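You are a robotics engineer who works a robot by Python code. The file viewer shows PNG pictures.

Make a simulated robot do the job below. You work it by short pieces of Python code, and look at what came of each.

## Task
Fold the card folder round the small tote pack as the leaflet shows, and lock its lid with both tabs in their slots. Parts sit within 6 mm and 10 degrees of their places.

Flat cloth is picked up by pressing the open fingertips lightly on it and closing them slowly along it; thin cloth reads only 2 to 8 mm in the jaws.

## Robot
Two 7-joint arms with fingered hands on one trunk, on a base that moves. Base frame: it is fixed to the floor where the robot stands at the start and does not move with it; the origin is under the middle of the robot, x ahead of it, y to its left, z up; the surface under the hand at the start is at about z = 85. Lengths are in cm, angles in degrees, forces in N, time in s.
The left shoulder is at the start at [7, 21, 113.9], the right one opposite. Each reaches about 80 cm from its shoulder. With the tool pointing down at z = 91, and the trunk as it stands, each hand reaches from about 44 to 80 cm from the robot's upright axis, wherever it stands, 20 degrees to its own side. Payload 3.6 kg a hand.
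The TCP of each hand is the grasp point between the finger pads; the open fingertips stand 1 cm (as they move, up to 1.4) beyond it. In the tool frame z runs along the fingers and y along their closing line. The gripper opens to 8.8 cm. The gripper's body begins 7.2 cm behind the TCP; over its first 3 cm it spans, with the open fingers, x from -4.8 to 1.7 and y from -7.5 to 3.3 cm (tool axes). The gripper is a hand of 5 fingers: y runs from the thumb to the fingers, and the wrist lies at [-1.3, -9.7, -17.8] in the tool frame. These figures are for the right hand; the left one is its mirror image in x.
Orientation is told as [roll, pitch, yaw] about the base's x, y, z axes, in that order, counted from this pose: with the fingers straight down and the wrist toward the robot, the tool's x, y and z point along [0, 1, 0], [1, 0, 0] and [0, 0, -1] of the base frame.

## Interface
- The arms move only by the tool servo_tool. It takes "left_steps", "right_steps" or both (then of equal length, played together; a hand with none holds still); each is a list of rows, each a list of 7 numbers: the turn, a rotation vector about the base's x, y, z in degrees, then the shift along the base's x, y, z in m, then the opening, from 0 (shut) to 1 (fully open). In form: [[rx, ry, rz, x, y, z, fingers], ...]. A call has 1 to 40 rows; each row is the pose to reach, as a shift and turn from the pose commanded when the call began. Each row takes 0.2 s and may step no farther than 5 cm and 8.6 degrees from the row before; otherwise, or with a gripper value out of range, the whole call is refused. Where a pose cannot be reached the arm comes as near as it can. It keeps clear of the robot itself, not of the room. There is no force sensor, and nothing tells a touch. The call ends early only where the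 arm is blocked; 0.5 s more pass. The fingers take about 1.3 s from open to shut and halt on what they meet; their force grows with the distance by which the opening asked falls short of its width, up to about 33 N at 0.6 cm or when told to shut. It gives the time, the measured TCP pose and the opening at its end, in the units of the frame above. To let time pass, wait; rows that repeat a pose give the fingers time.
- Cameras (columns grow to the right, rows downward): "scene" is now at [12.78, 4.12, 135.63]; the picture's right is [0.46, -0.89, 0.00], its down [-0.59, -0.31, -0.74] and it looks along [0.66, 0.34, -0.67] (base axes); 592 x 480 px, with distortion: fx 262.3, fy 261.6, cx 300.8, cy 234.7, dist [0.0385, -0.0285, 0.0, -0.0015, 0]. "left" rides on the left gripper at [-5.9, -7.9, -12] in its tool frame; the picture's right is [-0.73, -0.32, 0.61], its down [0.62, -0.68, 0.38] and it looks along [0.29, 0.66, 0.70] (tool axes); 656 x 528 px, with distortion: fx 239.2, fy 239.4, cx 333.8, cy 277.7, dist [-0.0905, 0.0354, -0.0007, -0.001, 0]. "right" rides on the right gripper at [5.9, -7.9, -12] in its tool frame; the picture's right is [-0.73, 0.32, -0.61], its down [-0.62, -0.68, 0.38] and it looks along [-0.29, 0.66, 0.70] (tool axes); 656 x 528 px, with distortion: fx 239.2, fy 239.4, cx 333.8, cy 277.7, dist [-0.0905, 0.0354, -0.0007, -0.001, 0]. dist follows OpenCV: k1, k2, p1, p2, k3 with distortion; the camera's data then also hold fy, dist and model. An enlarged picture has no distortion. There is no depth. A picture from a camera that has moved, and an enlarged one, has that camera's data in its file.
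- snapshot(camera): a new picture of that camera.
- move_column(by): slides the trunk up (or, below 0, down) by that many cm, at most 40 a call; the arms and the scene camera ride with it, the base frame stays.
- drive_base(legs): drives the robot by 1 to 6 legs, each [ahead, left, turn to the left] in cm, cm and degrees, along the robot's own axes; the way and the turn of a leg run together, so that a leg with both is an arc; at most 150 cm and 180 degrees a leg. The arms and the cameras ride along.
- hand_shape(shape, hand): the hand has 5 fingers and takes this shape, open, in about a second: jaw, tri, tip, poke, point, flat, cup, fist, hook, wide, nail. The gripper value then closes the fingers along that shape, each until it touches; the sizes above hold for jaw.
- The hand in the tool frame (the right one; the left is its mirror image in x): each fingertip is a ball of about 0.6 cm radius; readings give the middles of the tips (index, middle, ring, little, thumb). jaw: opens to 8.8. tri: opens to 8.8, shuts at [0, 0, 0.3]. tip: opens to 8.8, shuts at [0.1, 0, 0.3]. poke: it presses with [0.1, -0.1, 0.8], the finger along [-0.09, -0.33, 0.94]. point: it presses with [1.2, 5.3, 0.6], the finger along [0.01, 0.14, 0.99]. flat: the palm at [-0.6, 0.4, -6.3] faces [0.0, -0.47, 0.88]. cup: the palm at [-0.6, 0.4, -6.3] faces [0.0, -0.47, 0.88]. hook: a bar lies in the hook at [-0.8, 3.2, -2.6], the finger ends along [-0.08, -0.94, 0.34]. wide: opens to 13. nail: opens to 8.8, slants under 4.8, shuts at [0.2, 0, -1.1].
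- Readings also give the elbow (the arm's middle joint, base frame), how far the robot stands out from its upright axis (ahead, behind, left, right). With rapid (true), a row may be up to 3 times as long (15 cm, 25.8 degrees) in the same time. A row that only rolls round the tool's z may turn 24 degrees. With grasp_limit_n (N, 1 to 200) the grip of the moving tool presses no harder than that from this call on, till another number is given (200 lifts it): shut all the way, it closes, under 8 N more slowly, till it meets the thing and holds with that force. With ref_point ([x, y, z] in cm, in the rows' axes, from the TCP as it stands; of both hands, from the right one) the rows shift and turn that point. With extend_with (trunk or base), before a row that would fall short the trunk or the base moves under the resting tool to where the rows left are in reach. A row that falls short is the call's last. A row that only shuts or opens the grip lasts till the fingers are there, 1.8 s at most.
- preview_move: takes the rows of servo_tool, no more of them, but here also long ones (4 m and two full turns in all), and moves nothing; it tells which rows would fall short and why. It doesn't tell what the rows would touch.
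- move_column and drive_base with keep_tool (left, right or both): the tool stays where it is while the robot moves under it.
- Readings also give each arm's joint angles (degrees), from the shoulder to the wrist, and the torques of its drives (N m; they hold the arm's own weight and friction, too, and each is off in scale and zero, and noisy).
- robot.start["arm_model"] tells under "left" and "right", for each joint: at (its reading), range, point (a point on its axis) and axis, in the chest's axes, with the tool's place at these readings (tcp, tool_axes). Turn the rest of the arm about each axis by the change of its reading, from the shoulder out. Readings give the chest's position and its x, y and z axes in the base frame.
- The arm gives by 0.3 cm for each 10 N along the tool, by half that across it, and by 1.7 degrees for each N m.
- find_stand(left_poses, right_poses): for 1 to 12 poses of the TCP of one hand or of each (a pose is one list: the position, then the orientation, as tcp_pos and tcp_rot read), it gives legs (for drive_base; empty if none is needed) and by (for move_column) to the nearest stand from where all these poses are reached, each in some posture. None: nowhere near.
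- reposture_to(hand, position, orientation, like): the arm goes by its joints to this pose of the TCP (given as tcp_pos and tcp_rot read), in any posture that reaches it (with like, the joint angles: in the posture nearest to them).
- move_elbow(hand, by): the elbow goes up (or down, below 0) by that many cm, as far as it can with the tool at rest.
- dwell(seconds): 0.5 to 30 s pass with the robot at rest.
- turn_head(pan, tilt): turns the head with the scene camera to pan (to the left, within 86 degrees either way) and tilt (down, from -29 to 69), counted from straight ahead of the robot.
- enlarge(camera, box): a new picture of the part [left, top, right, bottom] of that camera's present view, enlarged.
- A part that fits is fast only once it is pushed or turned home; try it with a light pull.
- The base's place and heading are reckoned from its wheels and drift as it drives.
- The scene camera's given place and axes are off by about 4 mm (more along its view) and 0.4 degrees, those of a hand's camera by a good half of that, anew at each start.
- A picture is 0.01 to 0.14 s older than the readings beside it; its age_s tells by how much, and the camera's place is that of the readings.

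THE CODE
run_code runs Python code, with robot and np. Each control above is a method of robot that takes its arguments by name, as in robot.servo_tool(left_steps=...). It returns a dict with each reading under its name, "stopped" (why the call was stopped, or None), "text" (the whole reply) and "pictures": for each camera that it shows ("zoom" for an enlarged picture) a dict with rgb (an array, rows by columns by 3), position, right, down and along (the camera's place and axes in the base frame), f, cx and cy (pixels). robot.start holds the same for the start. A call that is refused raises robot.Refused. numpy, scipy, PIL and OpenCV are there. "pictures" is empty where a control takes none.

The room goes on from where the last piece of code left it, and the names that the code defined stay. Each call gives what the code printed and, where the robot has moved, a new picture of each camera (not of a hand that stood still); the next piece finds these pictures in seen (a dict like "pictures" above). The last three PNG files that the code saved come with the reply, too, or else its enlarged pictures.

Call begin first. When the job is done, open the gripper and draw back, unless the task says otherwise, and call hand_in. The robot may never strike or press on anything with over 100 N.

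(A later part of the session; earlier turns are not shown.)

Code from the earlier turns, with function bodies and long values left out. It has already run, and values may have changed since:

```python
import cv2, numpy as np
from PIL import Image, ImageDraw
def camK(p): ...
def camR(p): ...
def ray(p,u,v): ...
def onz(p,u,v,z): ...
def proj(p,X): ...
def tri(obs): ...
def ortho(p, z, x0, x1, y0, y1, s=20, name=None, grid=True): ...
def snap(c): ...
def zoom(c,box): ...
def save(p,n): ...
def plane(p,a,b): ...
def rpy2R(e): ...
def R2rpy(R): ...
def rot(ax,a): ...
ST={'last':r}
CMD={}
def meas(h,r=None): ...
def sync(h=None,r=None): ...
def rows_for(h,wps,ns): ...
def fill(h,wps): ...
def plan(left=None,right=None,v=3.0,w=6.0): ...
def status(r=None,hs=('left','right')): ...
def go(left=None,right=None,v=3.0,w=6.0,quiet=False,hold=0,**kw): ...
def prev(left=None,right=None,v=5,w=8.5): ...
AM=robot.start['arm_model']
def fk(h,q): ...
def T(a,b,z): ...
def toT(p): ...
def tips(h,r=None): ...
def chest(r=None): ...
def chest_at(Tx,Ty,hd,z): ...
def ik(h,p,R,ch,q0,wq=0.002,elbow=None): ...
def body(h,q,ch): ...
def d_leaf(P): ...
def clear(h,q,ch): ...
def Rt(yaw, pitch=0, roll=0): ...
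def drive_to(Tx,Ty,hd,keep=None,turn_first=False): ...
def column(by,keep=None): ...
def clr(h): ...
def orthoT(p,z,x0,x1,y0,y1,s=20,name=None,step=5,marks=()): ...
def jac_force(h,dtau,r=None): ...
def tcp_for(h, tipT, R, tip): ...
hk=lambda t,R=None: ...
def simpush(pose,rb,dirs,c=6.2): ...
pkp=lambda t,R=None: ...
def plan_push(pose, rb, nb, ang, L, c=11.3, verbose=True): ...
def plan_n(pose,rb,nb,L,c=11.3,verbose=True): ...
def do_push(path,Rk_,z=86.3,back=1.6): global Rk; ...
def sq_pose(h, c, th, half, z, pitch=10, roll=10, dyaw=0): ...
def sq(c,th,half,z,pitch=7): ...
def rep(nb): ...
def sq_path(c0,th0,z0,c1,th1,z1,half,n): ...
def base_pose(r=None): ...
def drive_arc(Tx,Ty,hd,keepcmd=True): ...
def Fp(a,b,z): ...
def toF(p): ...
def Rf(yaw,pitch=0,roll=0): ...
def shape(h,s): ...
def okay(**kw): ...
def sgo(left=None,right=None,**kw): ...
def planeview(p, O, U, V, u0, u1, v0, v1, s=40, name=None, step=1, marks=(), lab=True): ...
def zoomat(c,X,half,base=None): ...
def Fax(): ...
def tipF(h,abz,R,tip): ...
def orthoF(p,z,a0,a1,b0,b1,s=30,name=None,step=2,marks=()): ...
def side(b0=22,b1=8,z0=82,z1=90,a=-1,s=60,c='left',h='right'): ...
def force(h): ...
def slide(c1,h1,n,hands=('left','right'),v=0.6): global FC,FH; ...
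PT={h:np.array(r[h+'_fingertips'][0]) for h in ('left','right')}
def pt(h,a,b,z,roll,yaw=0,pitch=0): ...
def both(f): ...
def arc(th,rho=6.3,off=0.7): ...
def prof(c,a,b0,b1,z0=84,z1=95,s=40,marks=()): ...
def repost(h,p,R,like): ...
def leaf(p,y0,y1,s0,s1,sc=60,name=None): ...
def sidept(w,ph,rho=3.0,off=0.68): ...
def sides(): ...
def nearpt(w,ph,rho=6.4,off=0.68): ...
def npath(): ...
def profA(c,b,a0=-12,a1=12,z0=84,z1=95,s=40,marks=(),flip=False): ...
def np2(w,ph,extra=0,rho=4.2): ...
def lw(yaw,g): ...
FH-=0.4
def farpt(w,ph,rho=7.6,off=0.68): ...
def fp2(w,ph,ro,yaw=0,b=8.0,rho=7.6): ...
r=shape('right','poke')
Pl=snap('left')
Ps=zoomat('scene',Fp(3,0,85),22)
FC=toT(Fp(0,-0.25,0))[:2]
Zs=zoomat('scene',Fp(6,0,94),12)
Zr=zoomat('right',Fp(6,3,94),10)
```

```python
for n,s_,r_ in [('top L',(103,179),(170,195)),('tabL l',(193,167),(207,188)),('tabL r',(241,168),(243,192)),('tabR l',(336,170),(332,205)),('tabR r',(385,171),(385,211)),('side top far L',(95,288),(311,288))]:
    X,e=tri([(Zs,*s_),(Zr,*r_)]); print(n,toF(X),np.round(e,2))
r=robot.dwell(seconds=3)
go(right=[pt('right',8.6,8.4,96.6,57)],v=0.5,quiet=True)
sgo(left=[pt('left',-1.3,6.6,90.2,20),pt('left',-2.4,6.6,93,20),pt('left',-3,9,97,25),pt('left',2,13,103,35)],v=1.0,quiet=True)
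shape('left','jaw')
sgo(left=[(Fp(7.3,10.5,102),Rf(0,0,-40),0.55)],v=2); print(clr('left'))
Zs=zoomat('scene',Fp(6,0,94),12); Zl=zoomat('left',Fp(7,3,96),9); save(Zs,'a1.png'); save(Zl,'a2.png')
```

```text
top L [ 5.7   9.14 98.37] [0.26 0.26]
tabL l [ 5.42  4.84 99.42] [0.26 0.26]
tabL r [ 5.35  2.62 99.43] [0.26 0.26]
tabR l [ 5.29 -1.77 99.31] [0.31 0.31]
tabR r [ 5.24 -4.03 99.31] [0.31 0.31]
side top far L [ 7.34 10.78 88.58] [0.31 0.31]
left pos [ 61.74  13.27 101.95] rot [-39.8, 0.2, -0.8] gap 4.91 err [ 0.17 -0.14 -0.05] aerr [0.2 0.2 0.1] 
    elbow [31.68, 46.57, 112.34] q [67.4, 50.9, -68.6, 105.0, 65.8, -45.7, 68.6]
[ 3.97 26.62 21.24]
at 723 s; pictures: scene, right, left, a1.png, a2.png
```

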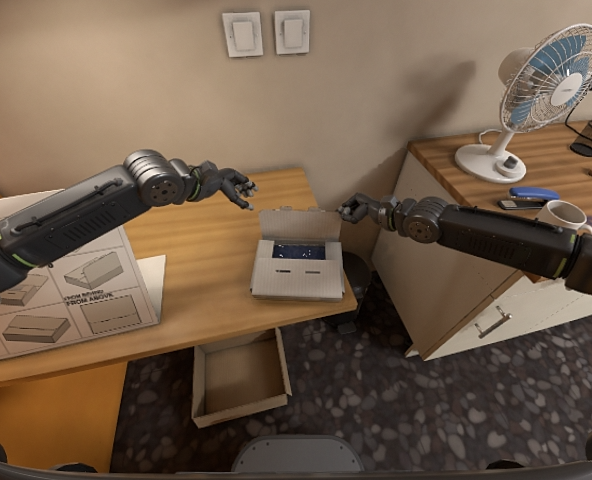

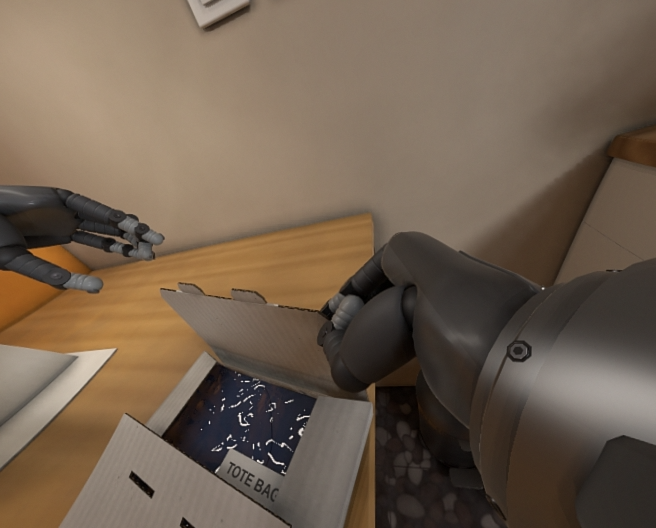

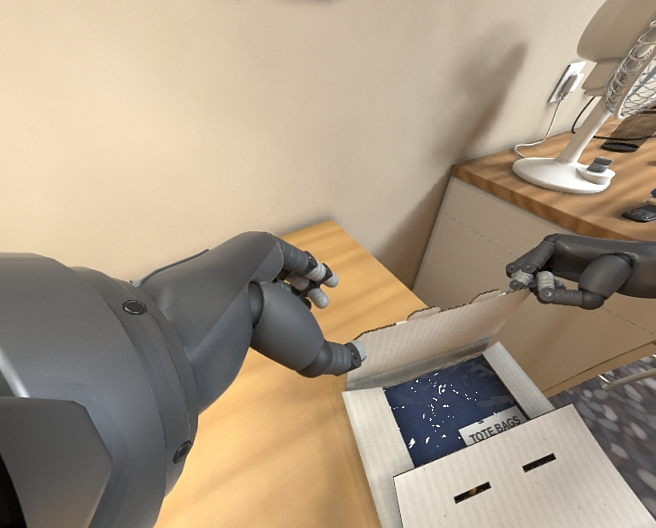

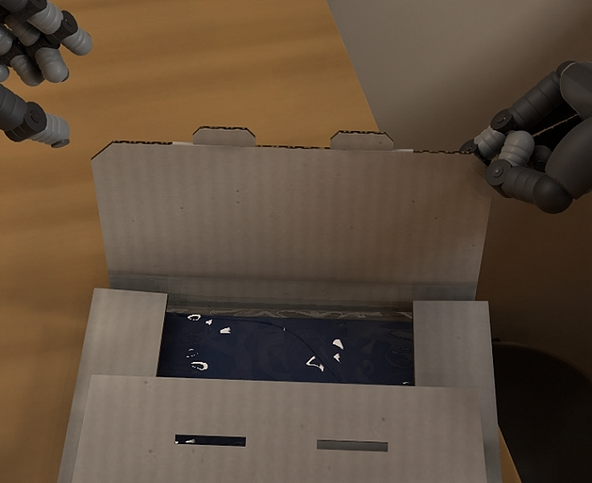

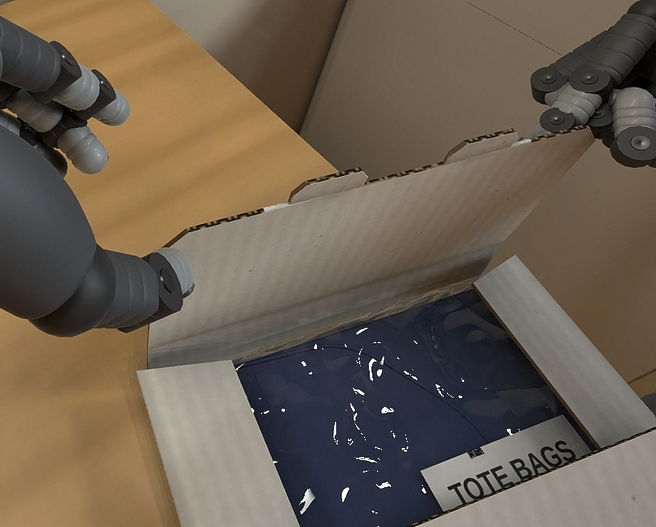

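```python
status()
ps=snap('scene'); pl=snap('left'); pr=snap('right')
save(ps,'s.png'); save(pl,'l.png'); save(pr,'r.png')
```

```text
left pos [ 61.74  13.27 101.95] rot [-39.8, 0.2, -0.8] gap 4.91 err [ 0.17 -0.14 -0.05] aerr [0.2 0.2 0.1] 
    elbow [31.68, 46.57, 112.34] q [67.4, 50.9, -68.6, 105.0, 65.8, -45.7, 68.6]
right pos [61.59 -5.87 96.77] rot [57.0, -0.2, -0.8] gap 0.01 err [ 0.03  0.1  -0.1 ] aerr [-0.  -0.2  0.1] 
    elbow [30.27, -39.89, 113.67] q [75.3, 52.7, -95.4, 99.2, 74.1, -10.3, 72.6]
at 723 s; pictures: s.png, l.png, r.png
```

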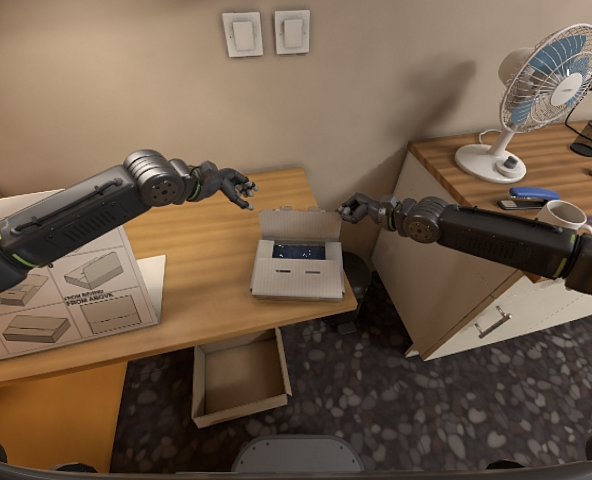

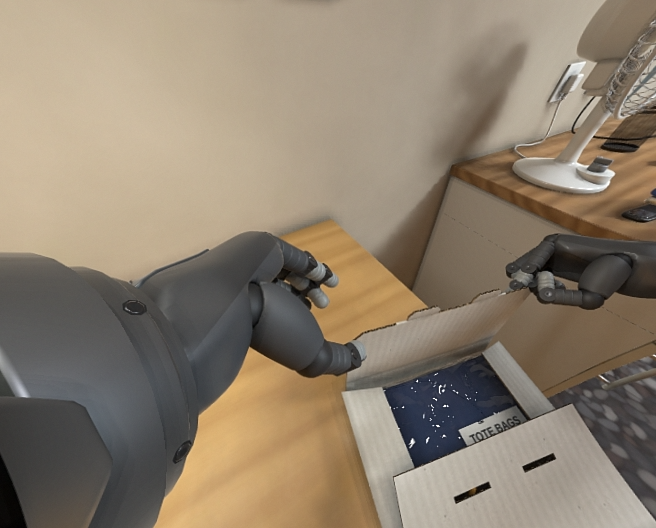

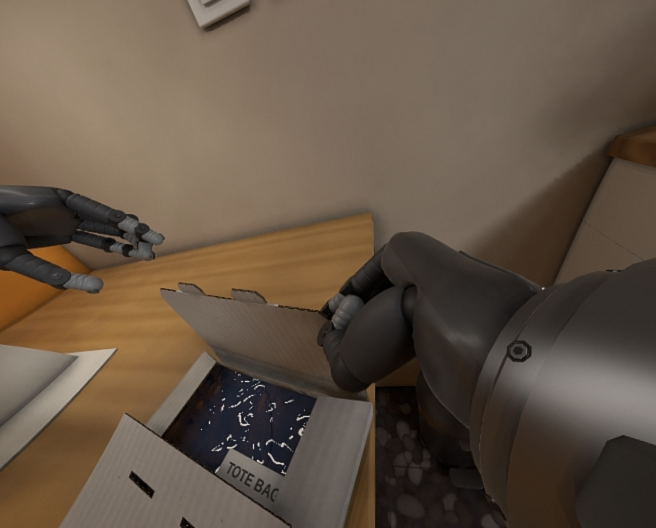

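```python
X=Fp(7.6,0,98.5)
Zl=zoomat('left',X,11); Zr=zoomat('right',X,11); Zs=zoomat('scene',X,12)
save(Zl,'zl.png'); save(Zr,'zr.png'); save(Zs,'zs.png')
print(Zl['rgb'].shape,Zr['rgb'].shape,Zs['rgb'].shape)
for h in ('left','right'): print(h,[np.round(toF(t),2) for t in tips(h)])
print(FC,FH,PT)
```

```text
(527, 656, 3) (527, 656, 3) (483, 592, 3)
left [array([ 11.32,   9.67, 101.87]), array([ 10.22,  10.88, 101.16]), array([ 10.81,  12.08, 100.43]), array([ 10.94,  13.74, 100.29]), array([  5.48,  10.12, 101.92])]
right [array([ 7.79, -8.43, 96.78]), array([  7.35, -12.4 ,  98.33]), array([  7.  , -13.89,  97.64]), array([  7.  , -14.75,  97.03]), array([  7.4 , -11.49,  99.01])]
[53.63 -7.82] -12.4 {'left': array([-1.11,  5.29,  0.  ]), 'right': array([0.03, 1.01, 0.55])}
at 723 s; pictures: zl.png, zr.png, zs.png
```

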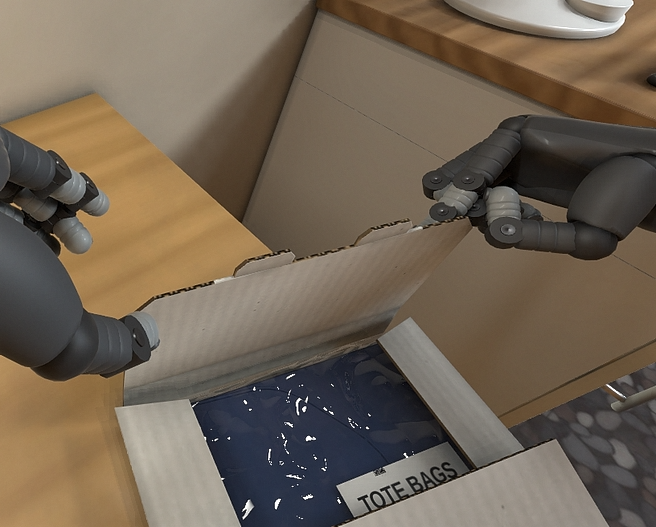

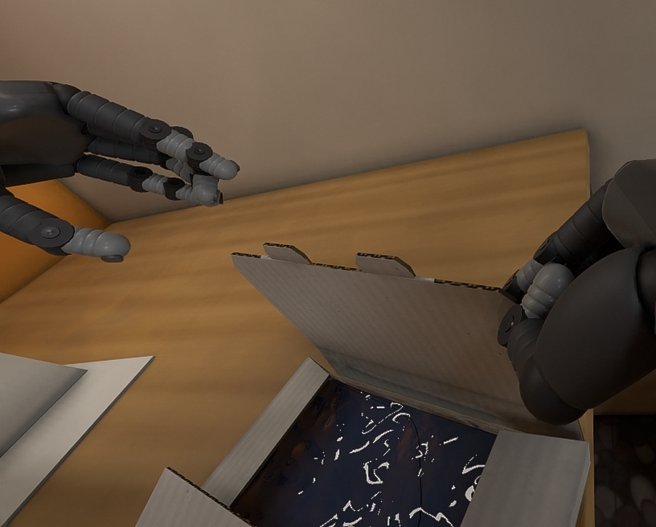

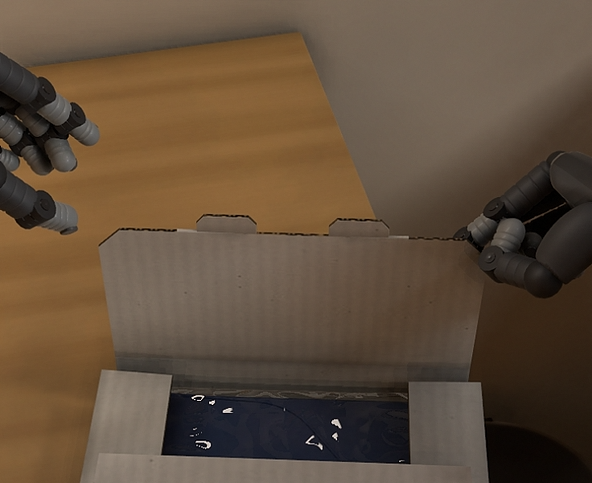

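```python
print(ST['last']['right_fingertips'], CMD['right'][2], CMD['left'][2])
ims=[]
for c,half in (('scene',4.5),('left',3.5),('right',3.0)):
    row=[]
    for b in (3.8,-3.8):
        Z=zoomat(c,Fp(7.4,b,98.6),half); globals()['Z_%s_%s'%(c,'L' if b>0 else 'R')]=Z
        row.append(cv2.resize(np.array(Z['rgb']),(656,527)))
    Image.fromarray(np.hstack(row)).save('tabs_%s.png'%c)
```

```text
[[0.2, 0.17, 0.29], [-0.66, -0.27, -3.89], [-2.05, -0.62, -4.76], [-3.03, -0.63, -5.15], [0.41, -0.22, -3.49]] 1.0 0.55
at 723 s; pictures: tabs_scene.png, tabs_left.png, tabs_right.png
```

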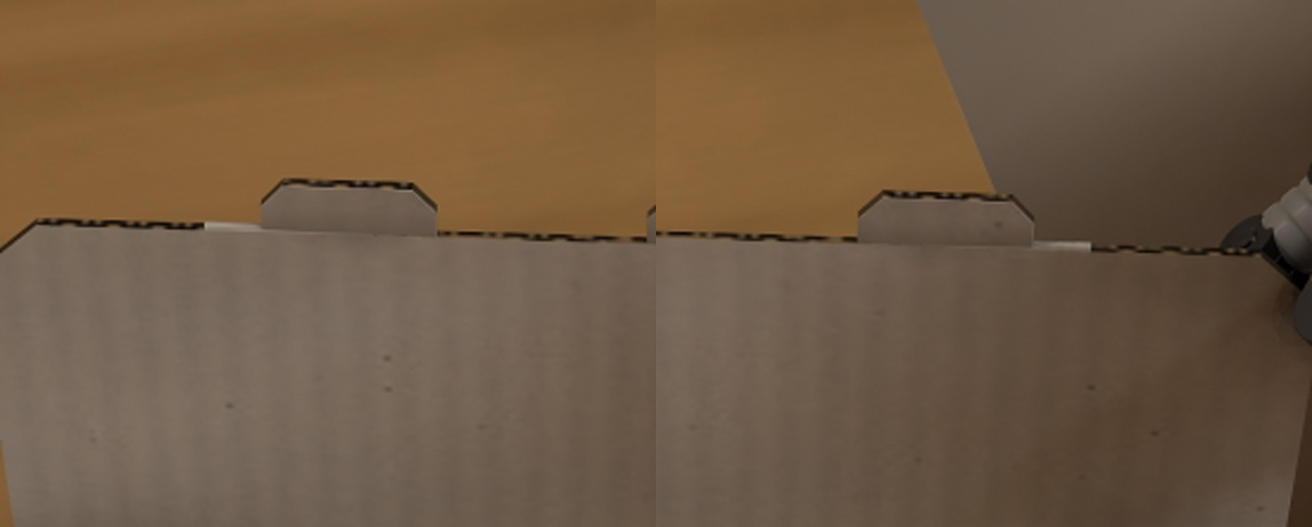

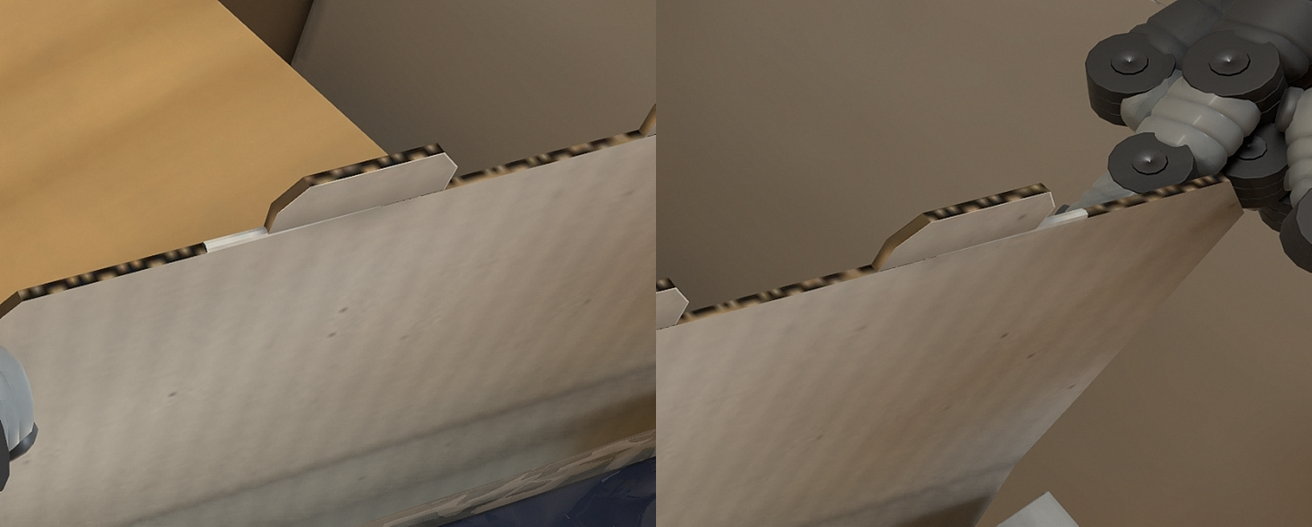

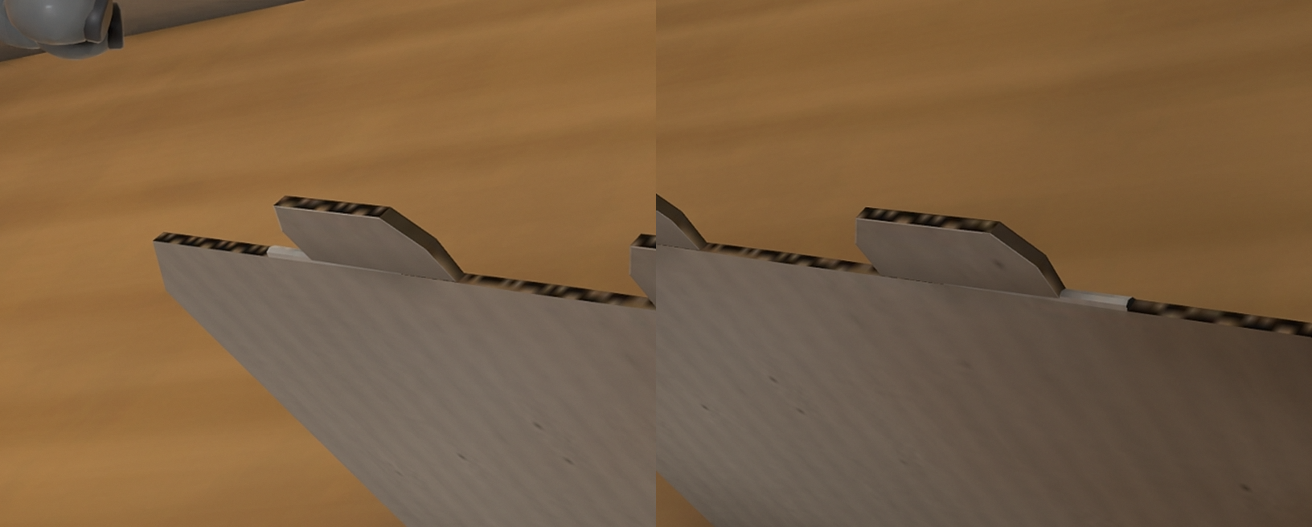

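```python
PT['right']=np.array([0.2,0.17,0.29])
def rs(Z,u,v):
    H,W=Z['rgb'].shape[:2]; return (Z,(u+.5)*W/656-.5,(v+.5)*H/527-.5)
pts={
'L top outer':[rs(Z_scene_L,287,186),rs(Z_left_L,316,184),rs(Z_right_L,275,205)],
'L top inner':[rs(Z_scene_L,412,190),rs(Z_left_L,443,152),rs(Z_right_L,384,217)],
'L base outer':[rs(Z_scene_L,262,229),rs(Z_left_L,269,233),rs(Z_right_L,312,261)],
'L base inner':[rs(Z_scene_L,437,237),rs(Z_left_L,449,189),rs(Z_right_L,459,281)],
'lid corner L':[rs(Z_scene_L,38,225),rs(Z_left_L,22,301),rs(Z_right_L,153,240)],
'R top inner':[rs(Z_scene_R,886-656,196),rs(Z_left_R,933-656,221),rs(Z_right_R,857-656,218)],
'R top outer':[rs(Z_scene_R,1008-656,201),rs(Z_left_R,1049-656,191),rs(Z_right_R,990-656,232)],
'R base inner':[rs(Z_scene_R,858-656,242),rs(Z_left_R,878-656,270),rs(Z_right_R,879-656,275)],
'R base outer':[rs(Z_scene_R,1032-656,246),rs(Z_left_R,1037-656,229),rs(Z_right_R,1059-656,296)],
}
for k,o in pts.items():
    X,e=tri(o); X2,e2=tri(o[1:]); X3,e3=tri([o[0],o[2]]); print(k,np.round(toF(X),2),np.round(e,2),'| hands',np.round(toF(X2),2),np.round(e2,2),'| s+r',np.round(toF(X3),2),np.round(e3,2))
```

```text
L top outer [ 7.74  4.3  99.87] [0.34 0.32 0.4 ] | hands [ 7.69  4.   99.76] [0.28 0.28] | s+r [ 7.88  4.61 99.59] [0.29 0.29]
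L top inner [ 7.71  2.22 99.78] [0.33 0.29 0.4 ] | hands [ 7.66  1.93 99.67] [0.27 0.27] | s+r [ 7.86  2.49 99.5 ] [0.3 0.3]
L base outer [ 7.78  4.75 98.81] [0.38 0.34 0.43] | hands [ 7.73  4.44 98.69] [0.29 0.29] | s+r [ 7.93  5.09 98.5 ] [0.32 0.32]
L base inner [ 7.66  1.78 98.74] [0.37 0.31 0.41] | hands [ 7.6   1.47 98.64] [0.27 0.27] | s+r [ 7.83  2.08 98.42] [0.31 0.31]
lid corner L [ 7.91  8.56 98.8 ] [0.4  0.36 0.38] | hands [ 7.86  8.24 98.7 ] [0.27 0.27] | s+r [ 8.05  8.95 98.52] [0.29 0.29]
R top inner [ 7.53 -2.16 99.78] [0.31 0.24 0.43] | hands [ 7.45 -2.4  99.67] [0.29 0.29] | s+r [ 7.64 -1.98 99.53] [0.33 0.33]
R top outer [ 7.47 -4.25 99.73] [0.33 0.26 0.44] | hands [ 7.39 -4.52 99.64] [0.28 0.28] | s+r [ 7.64 -4.06 99.41] [0.33 0.33]
R base inner [ 7.54 -1.74 98.72] [0.32 0.27 0.44] | hands [ 7.46 -1.99 98.62] [0.3 0.3] | s+r [ 7.64 -1.55 98.45] [0.34 0.34]
R base outer [ 7.44 -4.7  98.71] [0.33 0.24 0.43] | hands [ 7.36 -4.94 98.61] [0.28 0.28] | s+r [ 7.58 -4.54 98.41] [0.34 0.34]
at 723 s; pictures: none, as the robot has not moved
```

```python
RL=Rf(-2,0,-40)
sgo(left=[(Fp(7.6,8.9,99.3),RL,0.55)],v=1.5)
print(clr('left'))
sgo(left=[(Fp(7.6,7.4,97.2),RL,0.55)],v=1.0)
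print(clr('left'))
print([np.round(toF(t),2) for t in tips('left')])
go(left=[(Fp(7.6,7.4,97.2),RL,0.25)],hold=3)
print([np.round(toF(t),2) for t in tips('left')])
Z=zoomat('right',Fp(7.6,6,97.5),6); save(Z,'a.png')
Z=zoomat('scene',Fp(7.6,4,97.5),9); save(Z,'b.png')
Z=zoomat('left',Fp(7.6,6,97.5),6); save(Z,'c.png')
```

```text
left pos [62.01 11.68 99.25] rot [-39.8, 0.2, -2.6] gap 4.81 err [ 0.16 -0.13 -0.05] aerr [0.21 0.19 0.3 ] 
    elbow [32.42, 45.66, 110.8] q [65.1, 47.9, -69.8, 102.2, 64.4, -43.2, 66.6]
[ 3.13 26.6  19.9 ]
left pos [61.94 10.32 97.15] rot [-39.8, 0.2, -2.6] gap 4.81 err [ 0.11  0.01 -0.05] aerr [0.21 0.19 0.3 ] 
    elbow [32.62, 44.75, 109.81] q [62.8, 45.6, -70.4, 101.1, 60.3, -41.8, 68.5]
[ 2.83 26.86 18.57]
[array([10.69,  6.77, 97.2 ]), array([10.76,  7.81, 96.32]), array([10.89,  9.07, 95.66]), array([11.1 , 10.67, 95.6 ]), array([ 4.62,  7.32, 97.04])]
left pos [61.94 10.31 97.17] rot [-39.8, 0.2, -2.6] gap 2.18 err [ 0.11  0.   -0.03] aerr [0.21 0.19 0.3 ] 
    elbow [32.62, 44.75, 109.81] q [62.8, 45.6, -70.4, 101.1, 60.3, -41.8, 68.5]
[array([ 9.4 ,  6.77, 97.21]), array([ 9.39,  7.75, 96.34]), array([ 9.45,  9.11, 95.67]), array([ 9.7 , 10.8 , 95.65]), array([ 5.95,  7.26, 96.92])]
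at 727 s; pictures: scene, left, a.png, b.png, c.png
```

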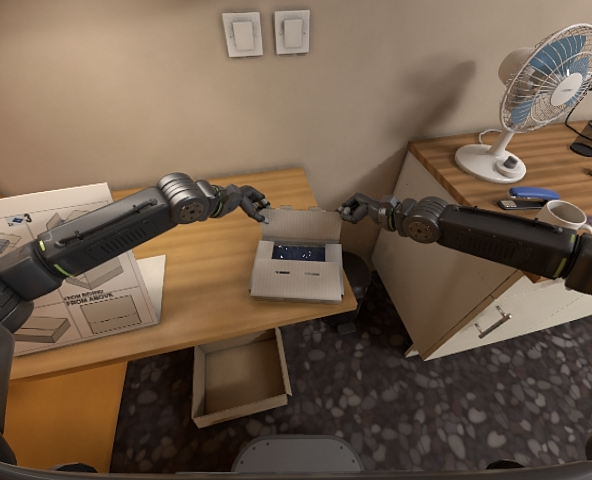

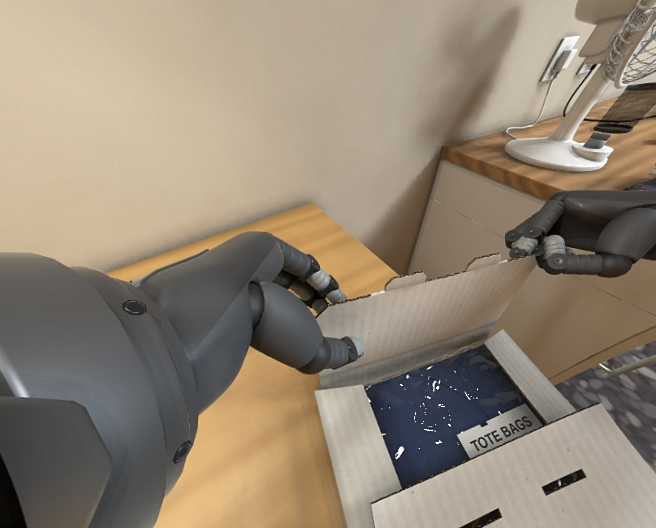

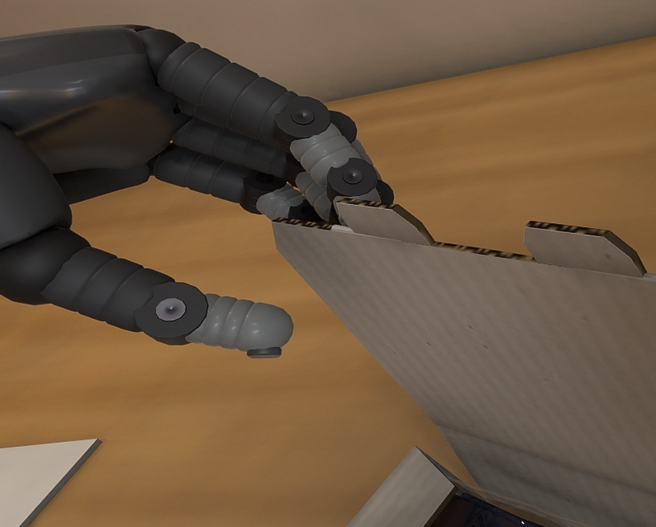

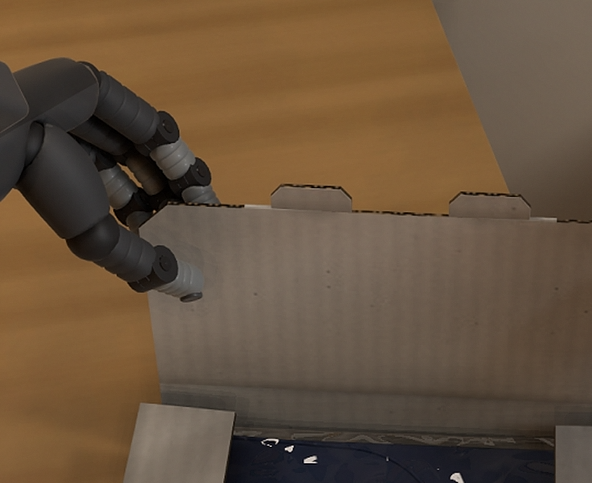

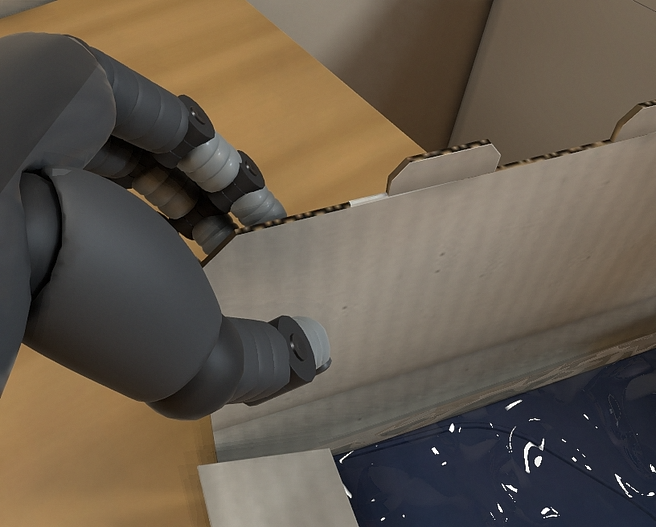

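```python
pL=Fp(7.55,7.4,97.2)
go(left=[(pL,RL,0.12)],hold=2,grasp_limit_n=7)
go(left=[(pL,RL,0.0)],hold=4,grasp_limit_n=7)
print([np.round(toF(t),2) for t in tips('left')])
go(left=[(pL,RL,0.0)],hold=2,grasp_limit_n=18)
print([np.round(toF(t),2) for t in tips('left')])
Z=zoomat('right',Fp(7.6,3,95.5),8); save(Z,'a.png')
Z=zoomat('scene',Fp(3,0,93),14); save(Z,'b.png')
```

```text
left pos [61.91 10.33 97.16] rot [-39.8, 0.2, -2.6] gap 1.16 err [ 0.13  0.02 -0.04] aerr [0.21 0.19 0.3 ] 
    elbow [32.62, 44.75, 109.81] q [62.8, 45.8, -70.4, 101.5, 60.1, -41.9, 68.8]
left pos [61.9  10.31 97.15] rot [-39.8, 0.2, -2.6] gap 0.1 err [ 0.12 -0.   -0.05] aerr [0.21 0.19 0.3 ] 
    elbow [32.62, 44.75, 109.81] q [62.8, 45.8, -70.4, 101.5, 60.1, -41.9, 68.8]
[array([ 8.13,  6.76, 97.22]), array([ 8.03,  7.98, 96.32]), array([ 7.9 ,  8.99, 95.67]), array([ 7.95, 10.81, 95.64]), array([ 7.11,  7.24, 97.04])]
left pos [61.91 10.35 97.15] rot [-39.8, 0.2, -2.6] gap 0.0 err [ 0.13  0.04 -0.05] aerr [0.21 0.19 0.3 ] 
    elbow [32.62, 44.75, 109.81] q [62.8, 45.8, -70.4, 101.4, 60.1, -41.9, 68.7]
[array([ 8.06,  7.03, 97.05]), array([ 8.04,  8.02, 96.32]), array([ 7.91,  9.03, 95.67]), array([ 7.96, 10.85, 95.64]), array([ 7.26,  7.41, 97.02])]
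at 732 s; pictures: scene, left, a.png, b.png
```

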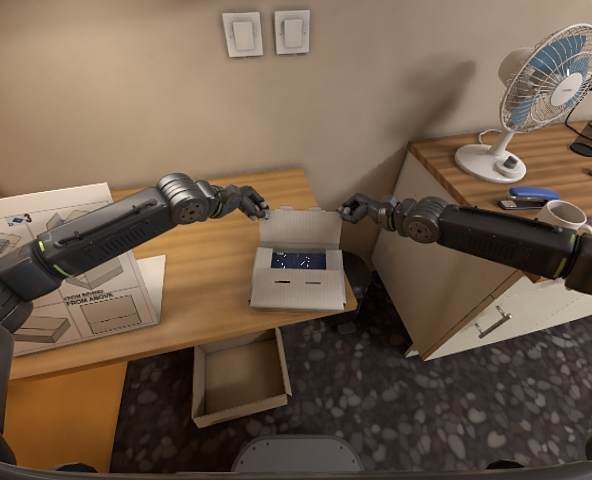

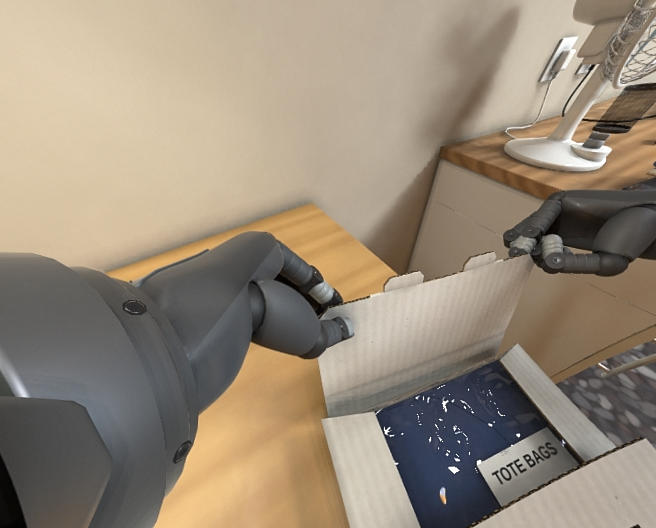

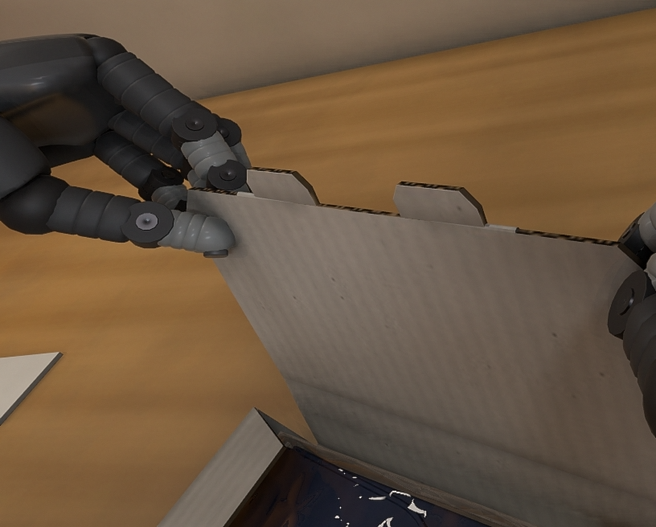

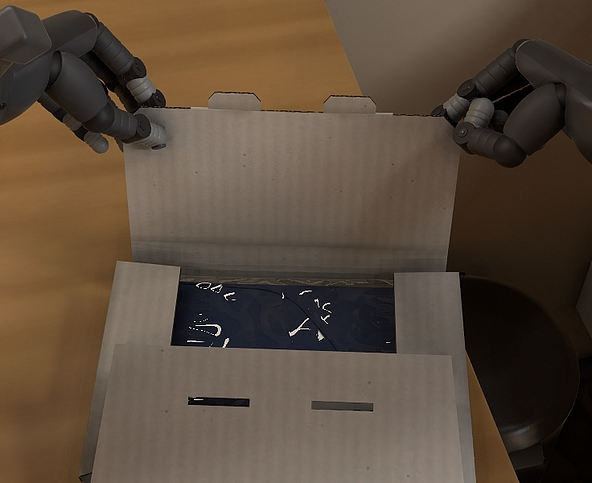

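```python
Zs=zoomat('scene',Fp(-1,0,91),17); Zl=zoomat('left',Fp(4,-1,93),13); Zr=zoomat('right',Fp(4,1,93),12)
save(Zs,'zs.png'); save(Zl,'zl.png'); save(Zr,'zr.png')
print(np.round(toF(tips('right')[0]),2))
```

```text
[ 7.66 -8.42 96.79]
at 732 s; pictures: zs.png, zl.png, zr.png
```

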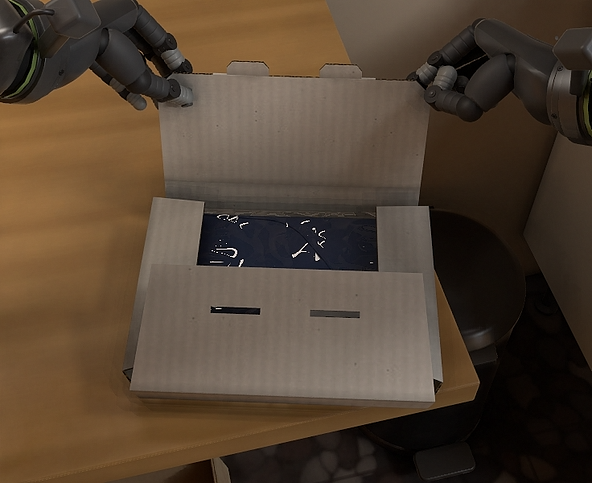

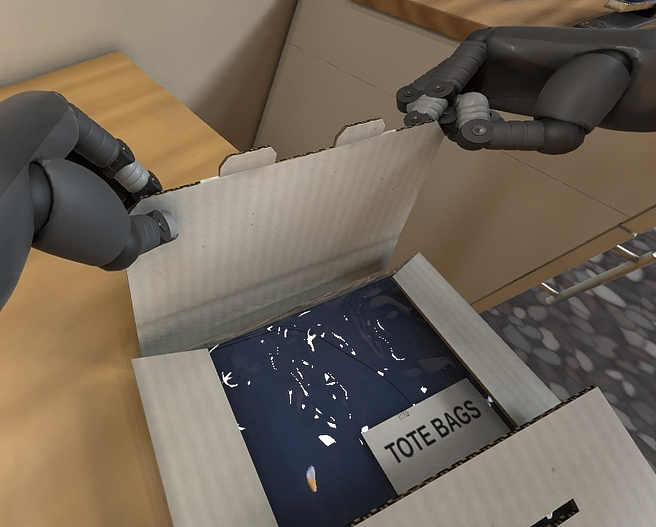

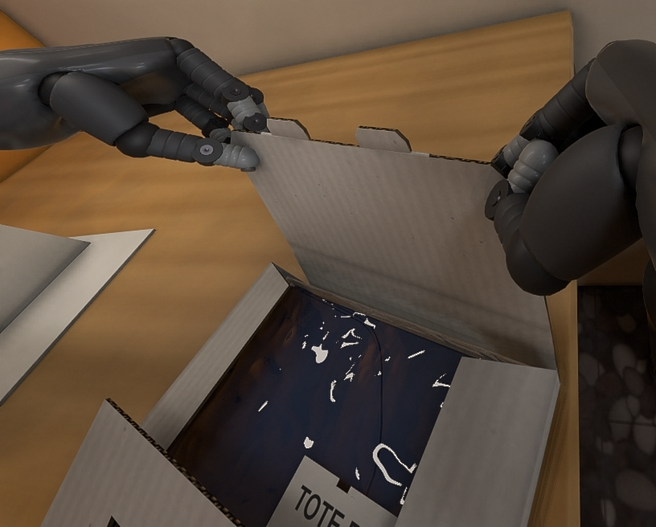

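```python
pts={
'Lflap outer':[(Zs,153,197),(Zl,132,358),(Zr,273,264)],
'Lflap inner':[(Zs,204,201),(Zl,208,349),(Zr,290,283)],
'Rflap inner':[(Zs,377,206),(Zl,392,276),(Zr,463,356)],
'Rflap outer':[(Zs,429,206),(Zl,418,252),(Zr,558,371)],
'slot flap L':[(Zs,152,265),(Zr,107,400)],
'slot flap R':[(Zs,422,273),(Zl,596,388)],
'Ltab base inner':[(Zs,269,76),(Zl,276,162),(Zr,311,140)],
'Ltab top inner':[(Zs,263,63),(Zl,272,149),(Zr,296,122)],
'Rtab base outer':[(Zs,362,78),(Zl,384,131),(Zr,411,152)],
'Rtab top inner':[(Zs,326,65),(Zl,347,127),(Zr,356,129)],
}
for k,o in pts.items():
    X,e=tri(o); print(k,np.round(toF(X),2),np.round(e,2))
print(toT(Fp(-10,10,85)),toT(Fp(-10,-10,85)))
```

```text
Lflap outer [ 4.39 10.5  89.16] [0.61 0.44 0.45]
Lflap inner [ 3.23  6.5  90.23] [0.52 0.33 0.33]
Rflap inner [ 2.75 -6.26 90.27] [0.39 0.18 0.43]
Rflap outer [  3.58 -10.32  89.21] [0.38 0.14 0.46]
slot flap L [-4.16  9.62 92.41] [0.31 0.31]
slot flap R [-4.55 -8.35 92.76] [0.13 0.13]
Ltab base inner [ 7.78  1.67 98.63] [0.44 0.28 0.39]
Ltab top inner [ 7.97  2.09 99.62] [0.45 0.26 0.36]
Rtab base outer [ 7.55 -4.86 98.69] [0.38 0.23 0.42]
Rtab top inner [ 7.81 -2.22 99.63] [0.35 0.19 0.39]
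[46.01  4.1  85.  ] [ 41.71 -15.44  85.  ]
at 732 s; pictures: none, as the robot has not moved
```

```python
sgo(right=[pt('right',9.5,8.6,97.0,57),pt('right',10.5,10,102,50)],v=1.5)
ch=chest(); q0=np.array(ST['last']['left_joint angles']); el=np.array(ST['last']['left_elbow'])
for pit in (0,13):
  for db in (0,2.5):
    for dy in (0,-6,-12):
        c2=(ch[0]+Fax()[1]*dy,ch[1])
        q,e=ik('left',Fp(8.5,7.4+db,97.2),Rf(-2,pit,-40),c2,q0)
        print(pit,db,dy,np.round(q),round(e,2),np.round(clear('left',q,c2),1))
Z=zoomat('scene',Fp(-1,0,91),17); save(Z,'zs.png')
```

```text
right pos [ 64.37  -7.32 102.19] rot [50.0, 0.2, -0.7] gap 0.01 err [0.09 0.16 0.16] aerr [0.  0.2 0.2] 
    elbow [31.31, -39.6, 117.07] q [84.4, 51.7, -94.4, 96.4, 86.2, -22.5, 62.4]
0 0 0 [ 63.  45. -71.  99.  62. -41.  66.] 0.0 [ 2.3 26.  18.6]
0 0 -6 [ 62.  52. -69.  98.  74. -38.  54.] 0.0 [ 3.8 26.  19.3]
0 0 -12 [ 58.  58. -63.  95.  86. -39.  39.] 0.0 [ 5.1 26.  19.4]
0 2.5 0 [ 63.  48. -70.  99.  67. -40.  61.] 0.0 [ 1.4 25.5 18.9]
0 2.5 -6 [ 61.  55. -67.  97.  79. -38.  48.] 0.0 [ 2.6 25.5 19.4]
0 2.5 -12 [ 56.  59. -60.  93.  90. -40.  33.] 0.0 [ 3.6 25.5 19.4]
13 0 0 [ 55.  46. -66. 104.  43. -33.  72.] 0.0 [ 2.9 26.5 16.1]
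13 0 -6 [ 58.  55. -70. 103.  56. -26.  62.] 0.0 [ 4.2 26.5 17.7]
13 0 -12 [ 57.  62. -69. 100.  78. -22.  41.] 0.0 [ 5.6 26.5 17.7]
13 2.5 0 [ 56.  50. -67. 104.  48. -30.  68.] 0.0 [ 2.  26.  16.8]
13 2.5 -6 [ 59.  58. -71. 102.  64. -23.  55.] 0.0 [ 3.  26.  17.7]
13 2.5 -12 [ 52.  63. -62.  98.  87. -24.  29.] 0.0 [ 3.9 26.  17.7]
at 733 s; pictures: scene, right, zs.png
```

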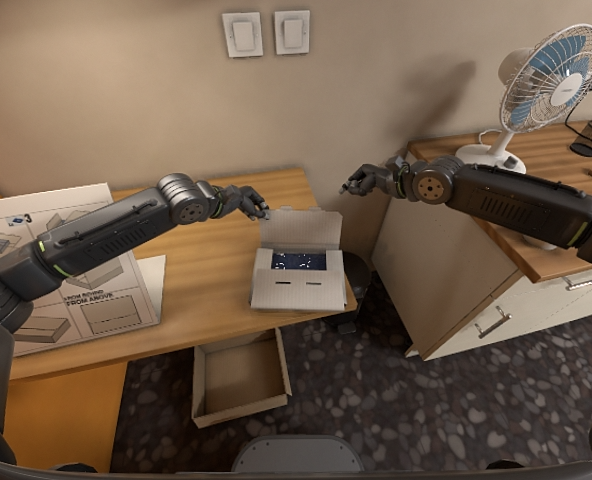

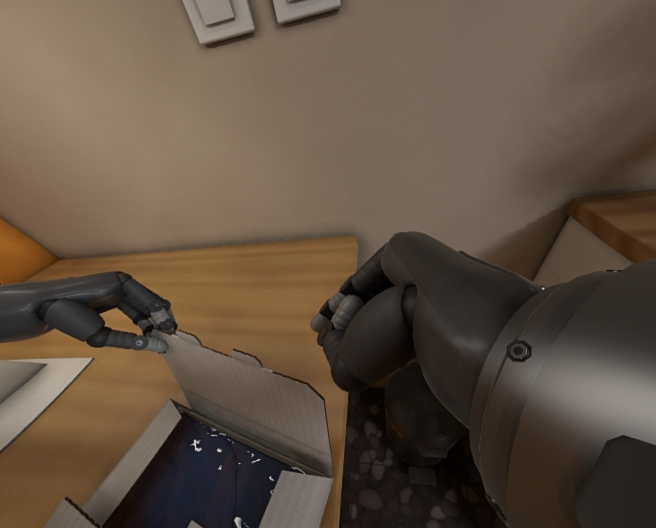

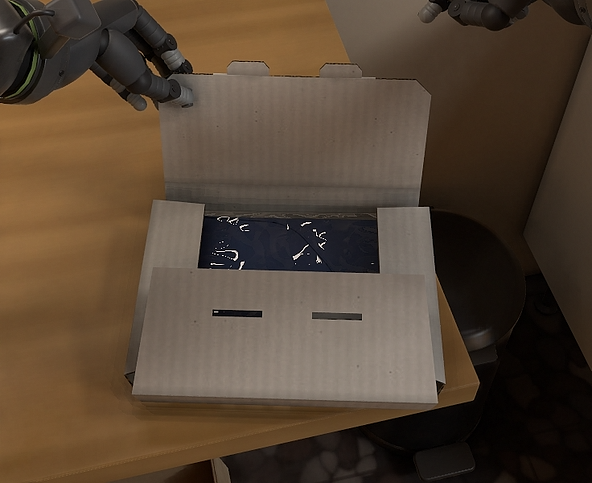

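```python
for dz in (4,8,12):
    q,e=ik('left',Fp(8.5,8.5,97.2),Rf(-2,13,-40),ch,q0,elbow=el+np.array([0,0,dz]))
    print(dz,np.round(q),round(e,2),np.round(clear('left',q,ch),1), np.round(ch[0]+ch[1]@fk('left',q)[2][3],1))
print(AM['left']['range'])
```

```text
4 [ 63.  50. -76. 104.  43. -28.  78.] 0.0 [ 2.5 26.3 17.7] [ 31.4  46.  109.9]
8 [ 67.  50. -81. 104.  41. -26.  82.] 0.0 [ 2.5 26.3 17.7] [ 31.8  46.1 111.2]
12 [ 70.  50. -86. 104.  38. -25.  87.] 0.0 [ 2.6 26.3 17.7] [ 32.2  46.2 112.3]
[[-66.0, 170.0], [-23.0, 147.0], [-147.0, 147.0], [2.0, 144.0], [-164.0, 164.0], [-81.0, 81.0], [-172.0, 172.0]]
at 733 s; pictures: none, as the robot has not moved
```

```python
RL=Rf(-1,12,-40); pL=Fp(8.6,7.7,97.25)
sgo(left=[(pL,RL,0.0)],v=0.3,w=1.5)
print(clr('left'),[np.round(toF(t),2) for t in tips('left')])
Zs=zoomat('scene',Fp(0,0,91),17); Zl=zoomat('left',Fp(6,-1,93),13); Zr=zoomat('right',Fp(6,1,93),12)
save(Zs,'zs.png'); save(Zl,'zl.png'); save(Zr,'zr.png')
```

```text
left pos [62.94 10.61 97.32] rot [-39.9, -11.7, -1.7] gap 0.0 err [0.11 0.02 0.07] aerr [0.11 0.3  0.22] 
    elbow [31.21, 44.79, 107.76] q [56.5, 46.5, -67.0, 104.0, 43.0, -34.7, 73.9]
[ 3.06 26.42 16.53] [array([ 9.2 ,  6.81, 97.65]), array([ 9.22,  8.3 , 96.58]), array([ 9.23,  9.55, 95.89]), array([ 9.24, 11.13, 95.88]), array([ 8.27,  7.44, 97.22])]
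at 736 s; pictures: scene, left, zs.png, zl.png, zr.png
```

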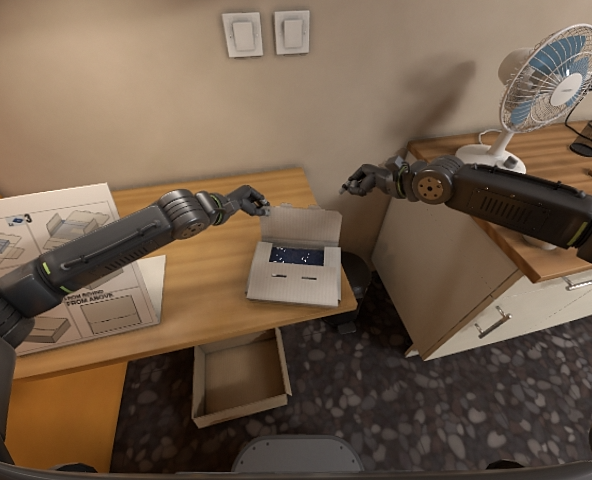

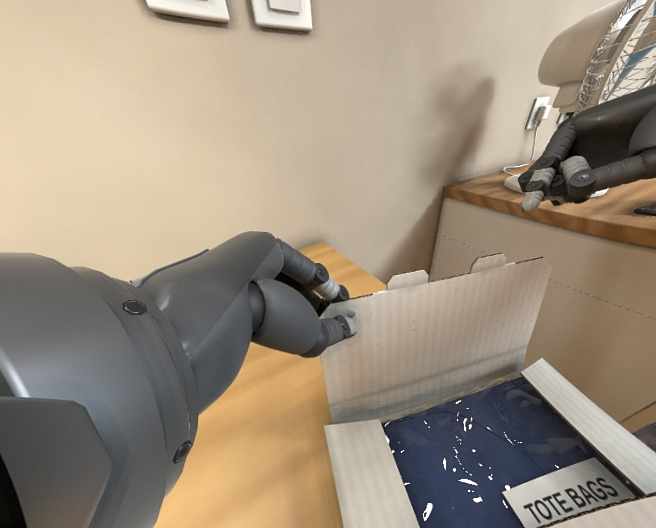

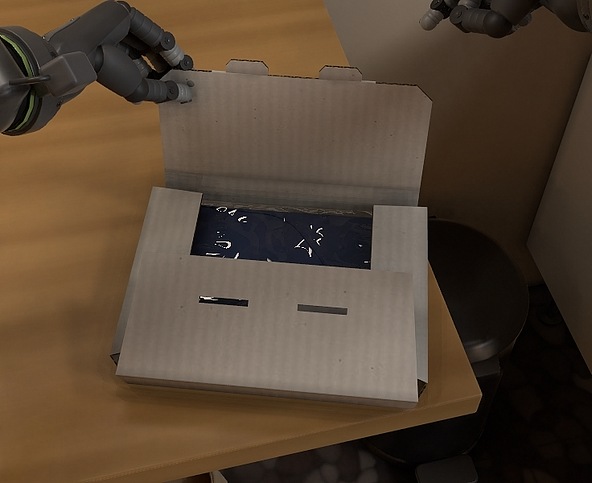

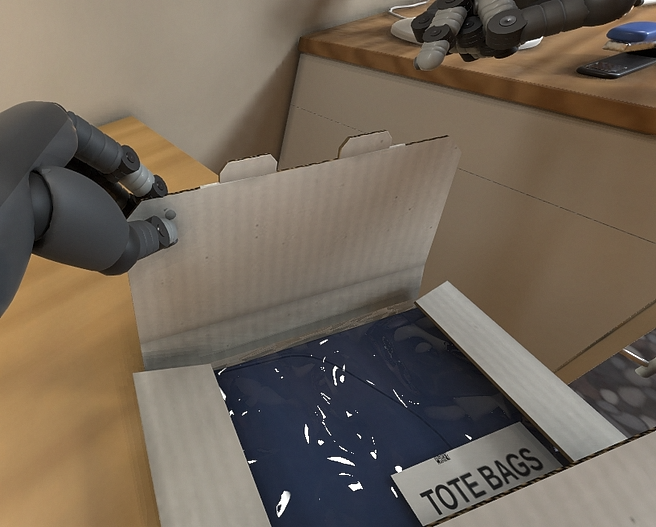

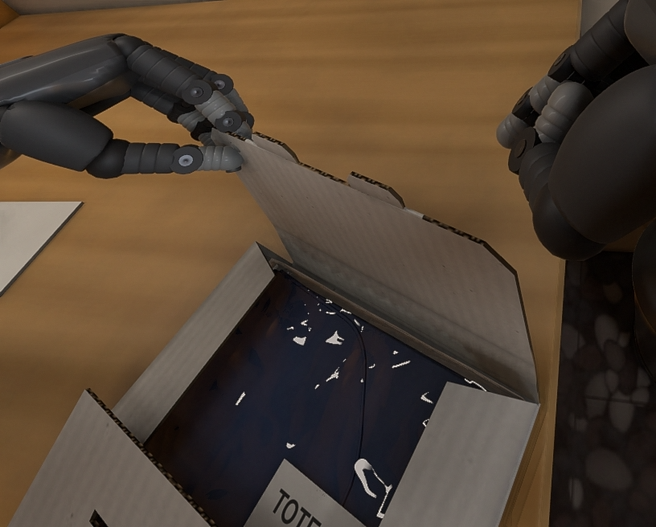

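```python
pts={
'Lflap outer':[(Zs,152,187),(Zl,134,373),(Zr,257,243)],
'Rflap inner':[(Zs,373,206),(Zl,415,303),(Zr,447,383)],
'Rflap outer':[(Zs,427,206),(Zl,448,281),(Zr,540,404)],
'Ltab base inner':[(Zs,268,76),(Zl,276,173),(Zr,298,163)],
'Ltab top inner':[(Zs,262,62),(Zl,271,156),(Zr,280,145)],
'Rtab base outer':[(Zs,362,81),(Zl,390,147),(Zr,404,208)],
'Rtab top inner':[(Zs,326,67),(Zl,348,138),(Zr,350,174)],
'Rtab top outer':[(Zs,356,69),(Zl,387,131),(Zr,387,190)],
'lid corner R top':[(Zs,417,86),(Zl,449,136),(Zr,486,244)],
'lid corner R low':[(Zs,432,100),(Zl,461,151),(Zr,516,274)],
}
for k,o in pts.items():
    X,e=tri(o); print(k,np.round(toF(X),2),np.round(e,2))
# where the cameras put the right index tip (ball centre)
X,e=tri([(Zs,429,21),(Zl,425,60),(Zr,509,133)]); print('tip cam',np.round(toF(X),2),np.round(e,2),'reading',np.round(toF(tips('right')[0]),2))
```

```text
Lflap outer [ 6.42 10.58 89.26] [0.62 0.43 0.37]
Rflap inner [ 3.79 -5.98 90.23] [0.38 0.16 0.43]
Rflap outer [  4.5  -10.21  89.28] [0.44 0.08 0.48]
Ltab base inner [ 8.47  1.78 98.83] [0.36 0.16 0.27]
Ltab top inner [ 8.6   2.2  99.95] [0.37 0.19 0.23]
Rtab base outer [ 7.91 -4.78 98.86] [0.34 0.07 0.33]
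Rtab top inner [ 8.32 -2.19 99.81] [0.29 0.07 0.31]
Rtab top outer [ 8.07 -4.3  99.83] [0.33 0.07 0.32]
lid corner R top [ 7.59 -8.66 98.68] [0.38 0.07 0.4 ]
lid corner R low [ 7.24 -9.81 97.64] [0.4  0.06 0.44]
tip cam [ 10.63  -9.27 101.88] [0.34 0.03 0.37] reading [ 10.43  -9.81 102.16]
at 736 s; pictures: none, as the robot has not moved
```

```python
LID={'a0':8.30,'sl':0.087,'z':98.8,'tilt':8.0}
def lidpt(b,u,v,roll=30,pitch=0):
    t=np.radians(LID['tilt']); a=LID['a0']+LID['sl']*b+u*np.cos(t)+v*np.sin(t); z=LID['z']-u*np.sin(t)+v*np.cos(t)
    R=Rf(-np.degrees(np.arctan(LID['sl'])),pitch,roll)
    return (Fp(a,b,z)-R@PT['right'],R)
def tabuv(th,rho=0.8,off=0.7):
    t=np.radians(th); return -rho*np.sin(t)+off*np.cos(t), rho*np.cos(t)+off*np.sin(t)
sgo(right=[lidpt(-3,2.2,3.5),lidpt(3.1,2.0,2.5),lidpt(3.1,1.3,0.8)],v=1.5)
print(np.round(toF(tips('right')[0]),2))
X=Fp(8.6,3.3,99.2)
Zs=zoomat('scene',X,4.5); Zl=zoomat('left',X,3.5); Zr=zoomat('right',X,3.5)
save(Zs,'zs.png'); save(Zl,'zl.png'); save(Zr,'zr.png')
```

```text
right pos [63.92  5.74 99.56] rot [30.1, 0.0, -5.7] gap 0.01 err [-0.    0.07 -0.  ] aerr [ 0.1  -0.01  0.17] 
    elbow [39.03, -28.99, 118.58] q [90.5, 26.7, -98.8, 95.0, 52.0, -49.1, 100.4]
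[ 9.82  3.19 99.43]
at 739 s; pictures: scene, right, zs.png, zl.png, zr.png
```

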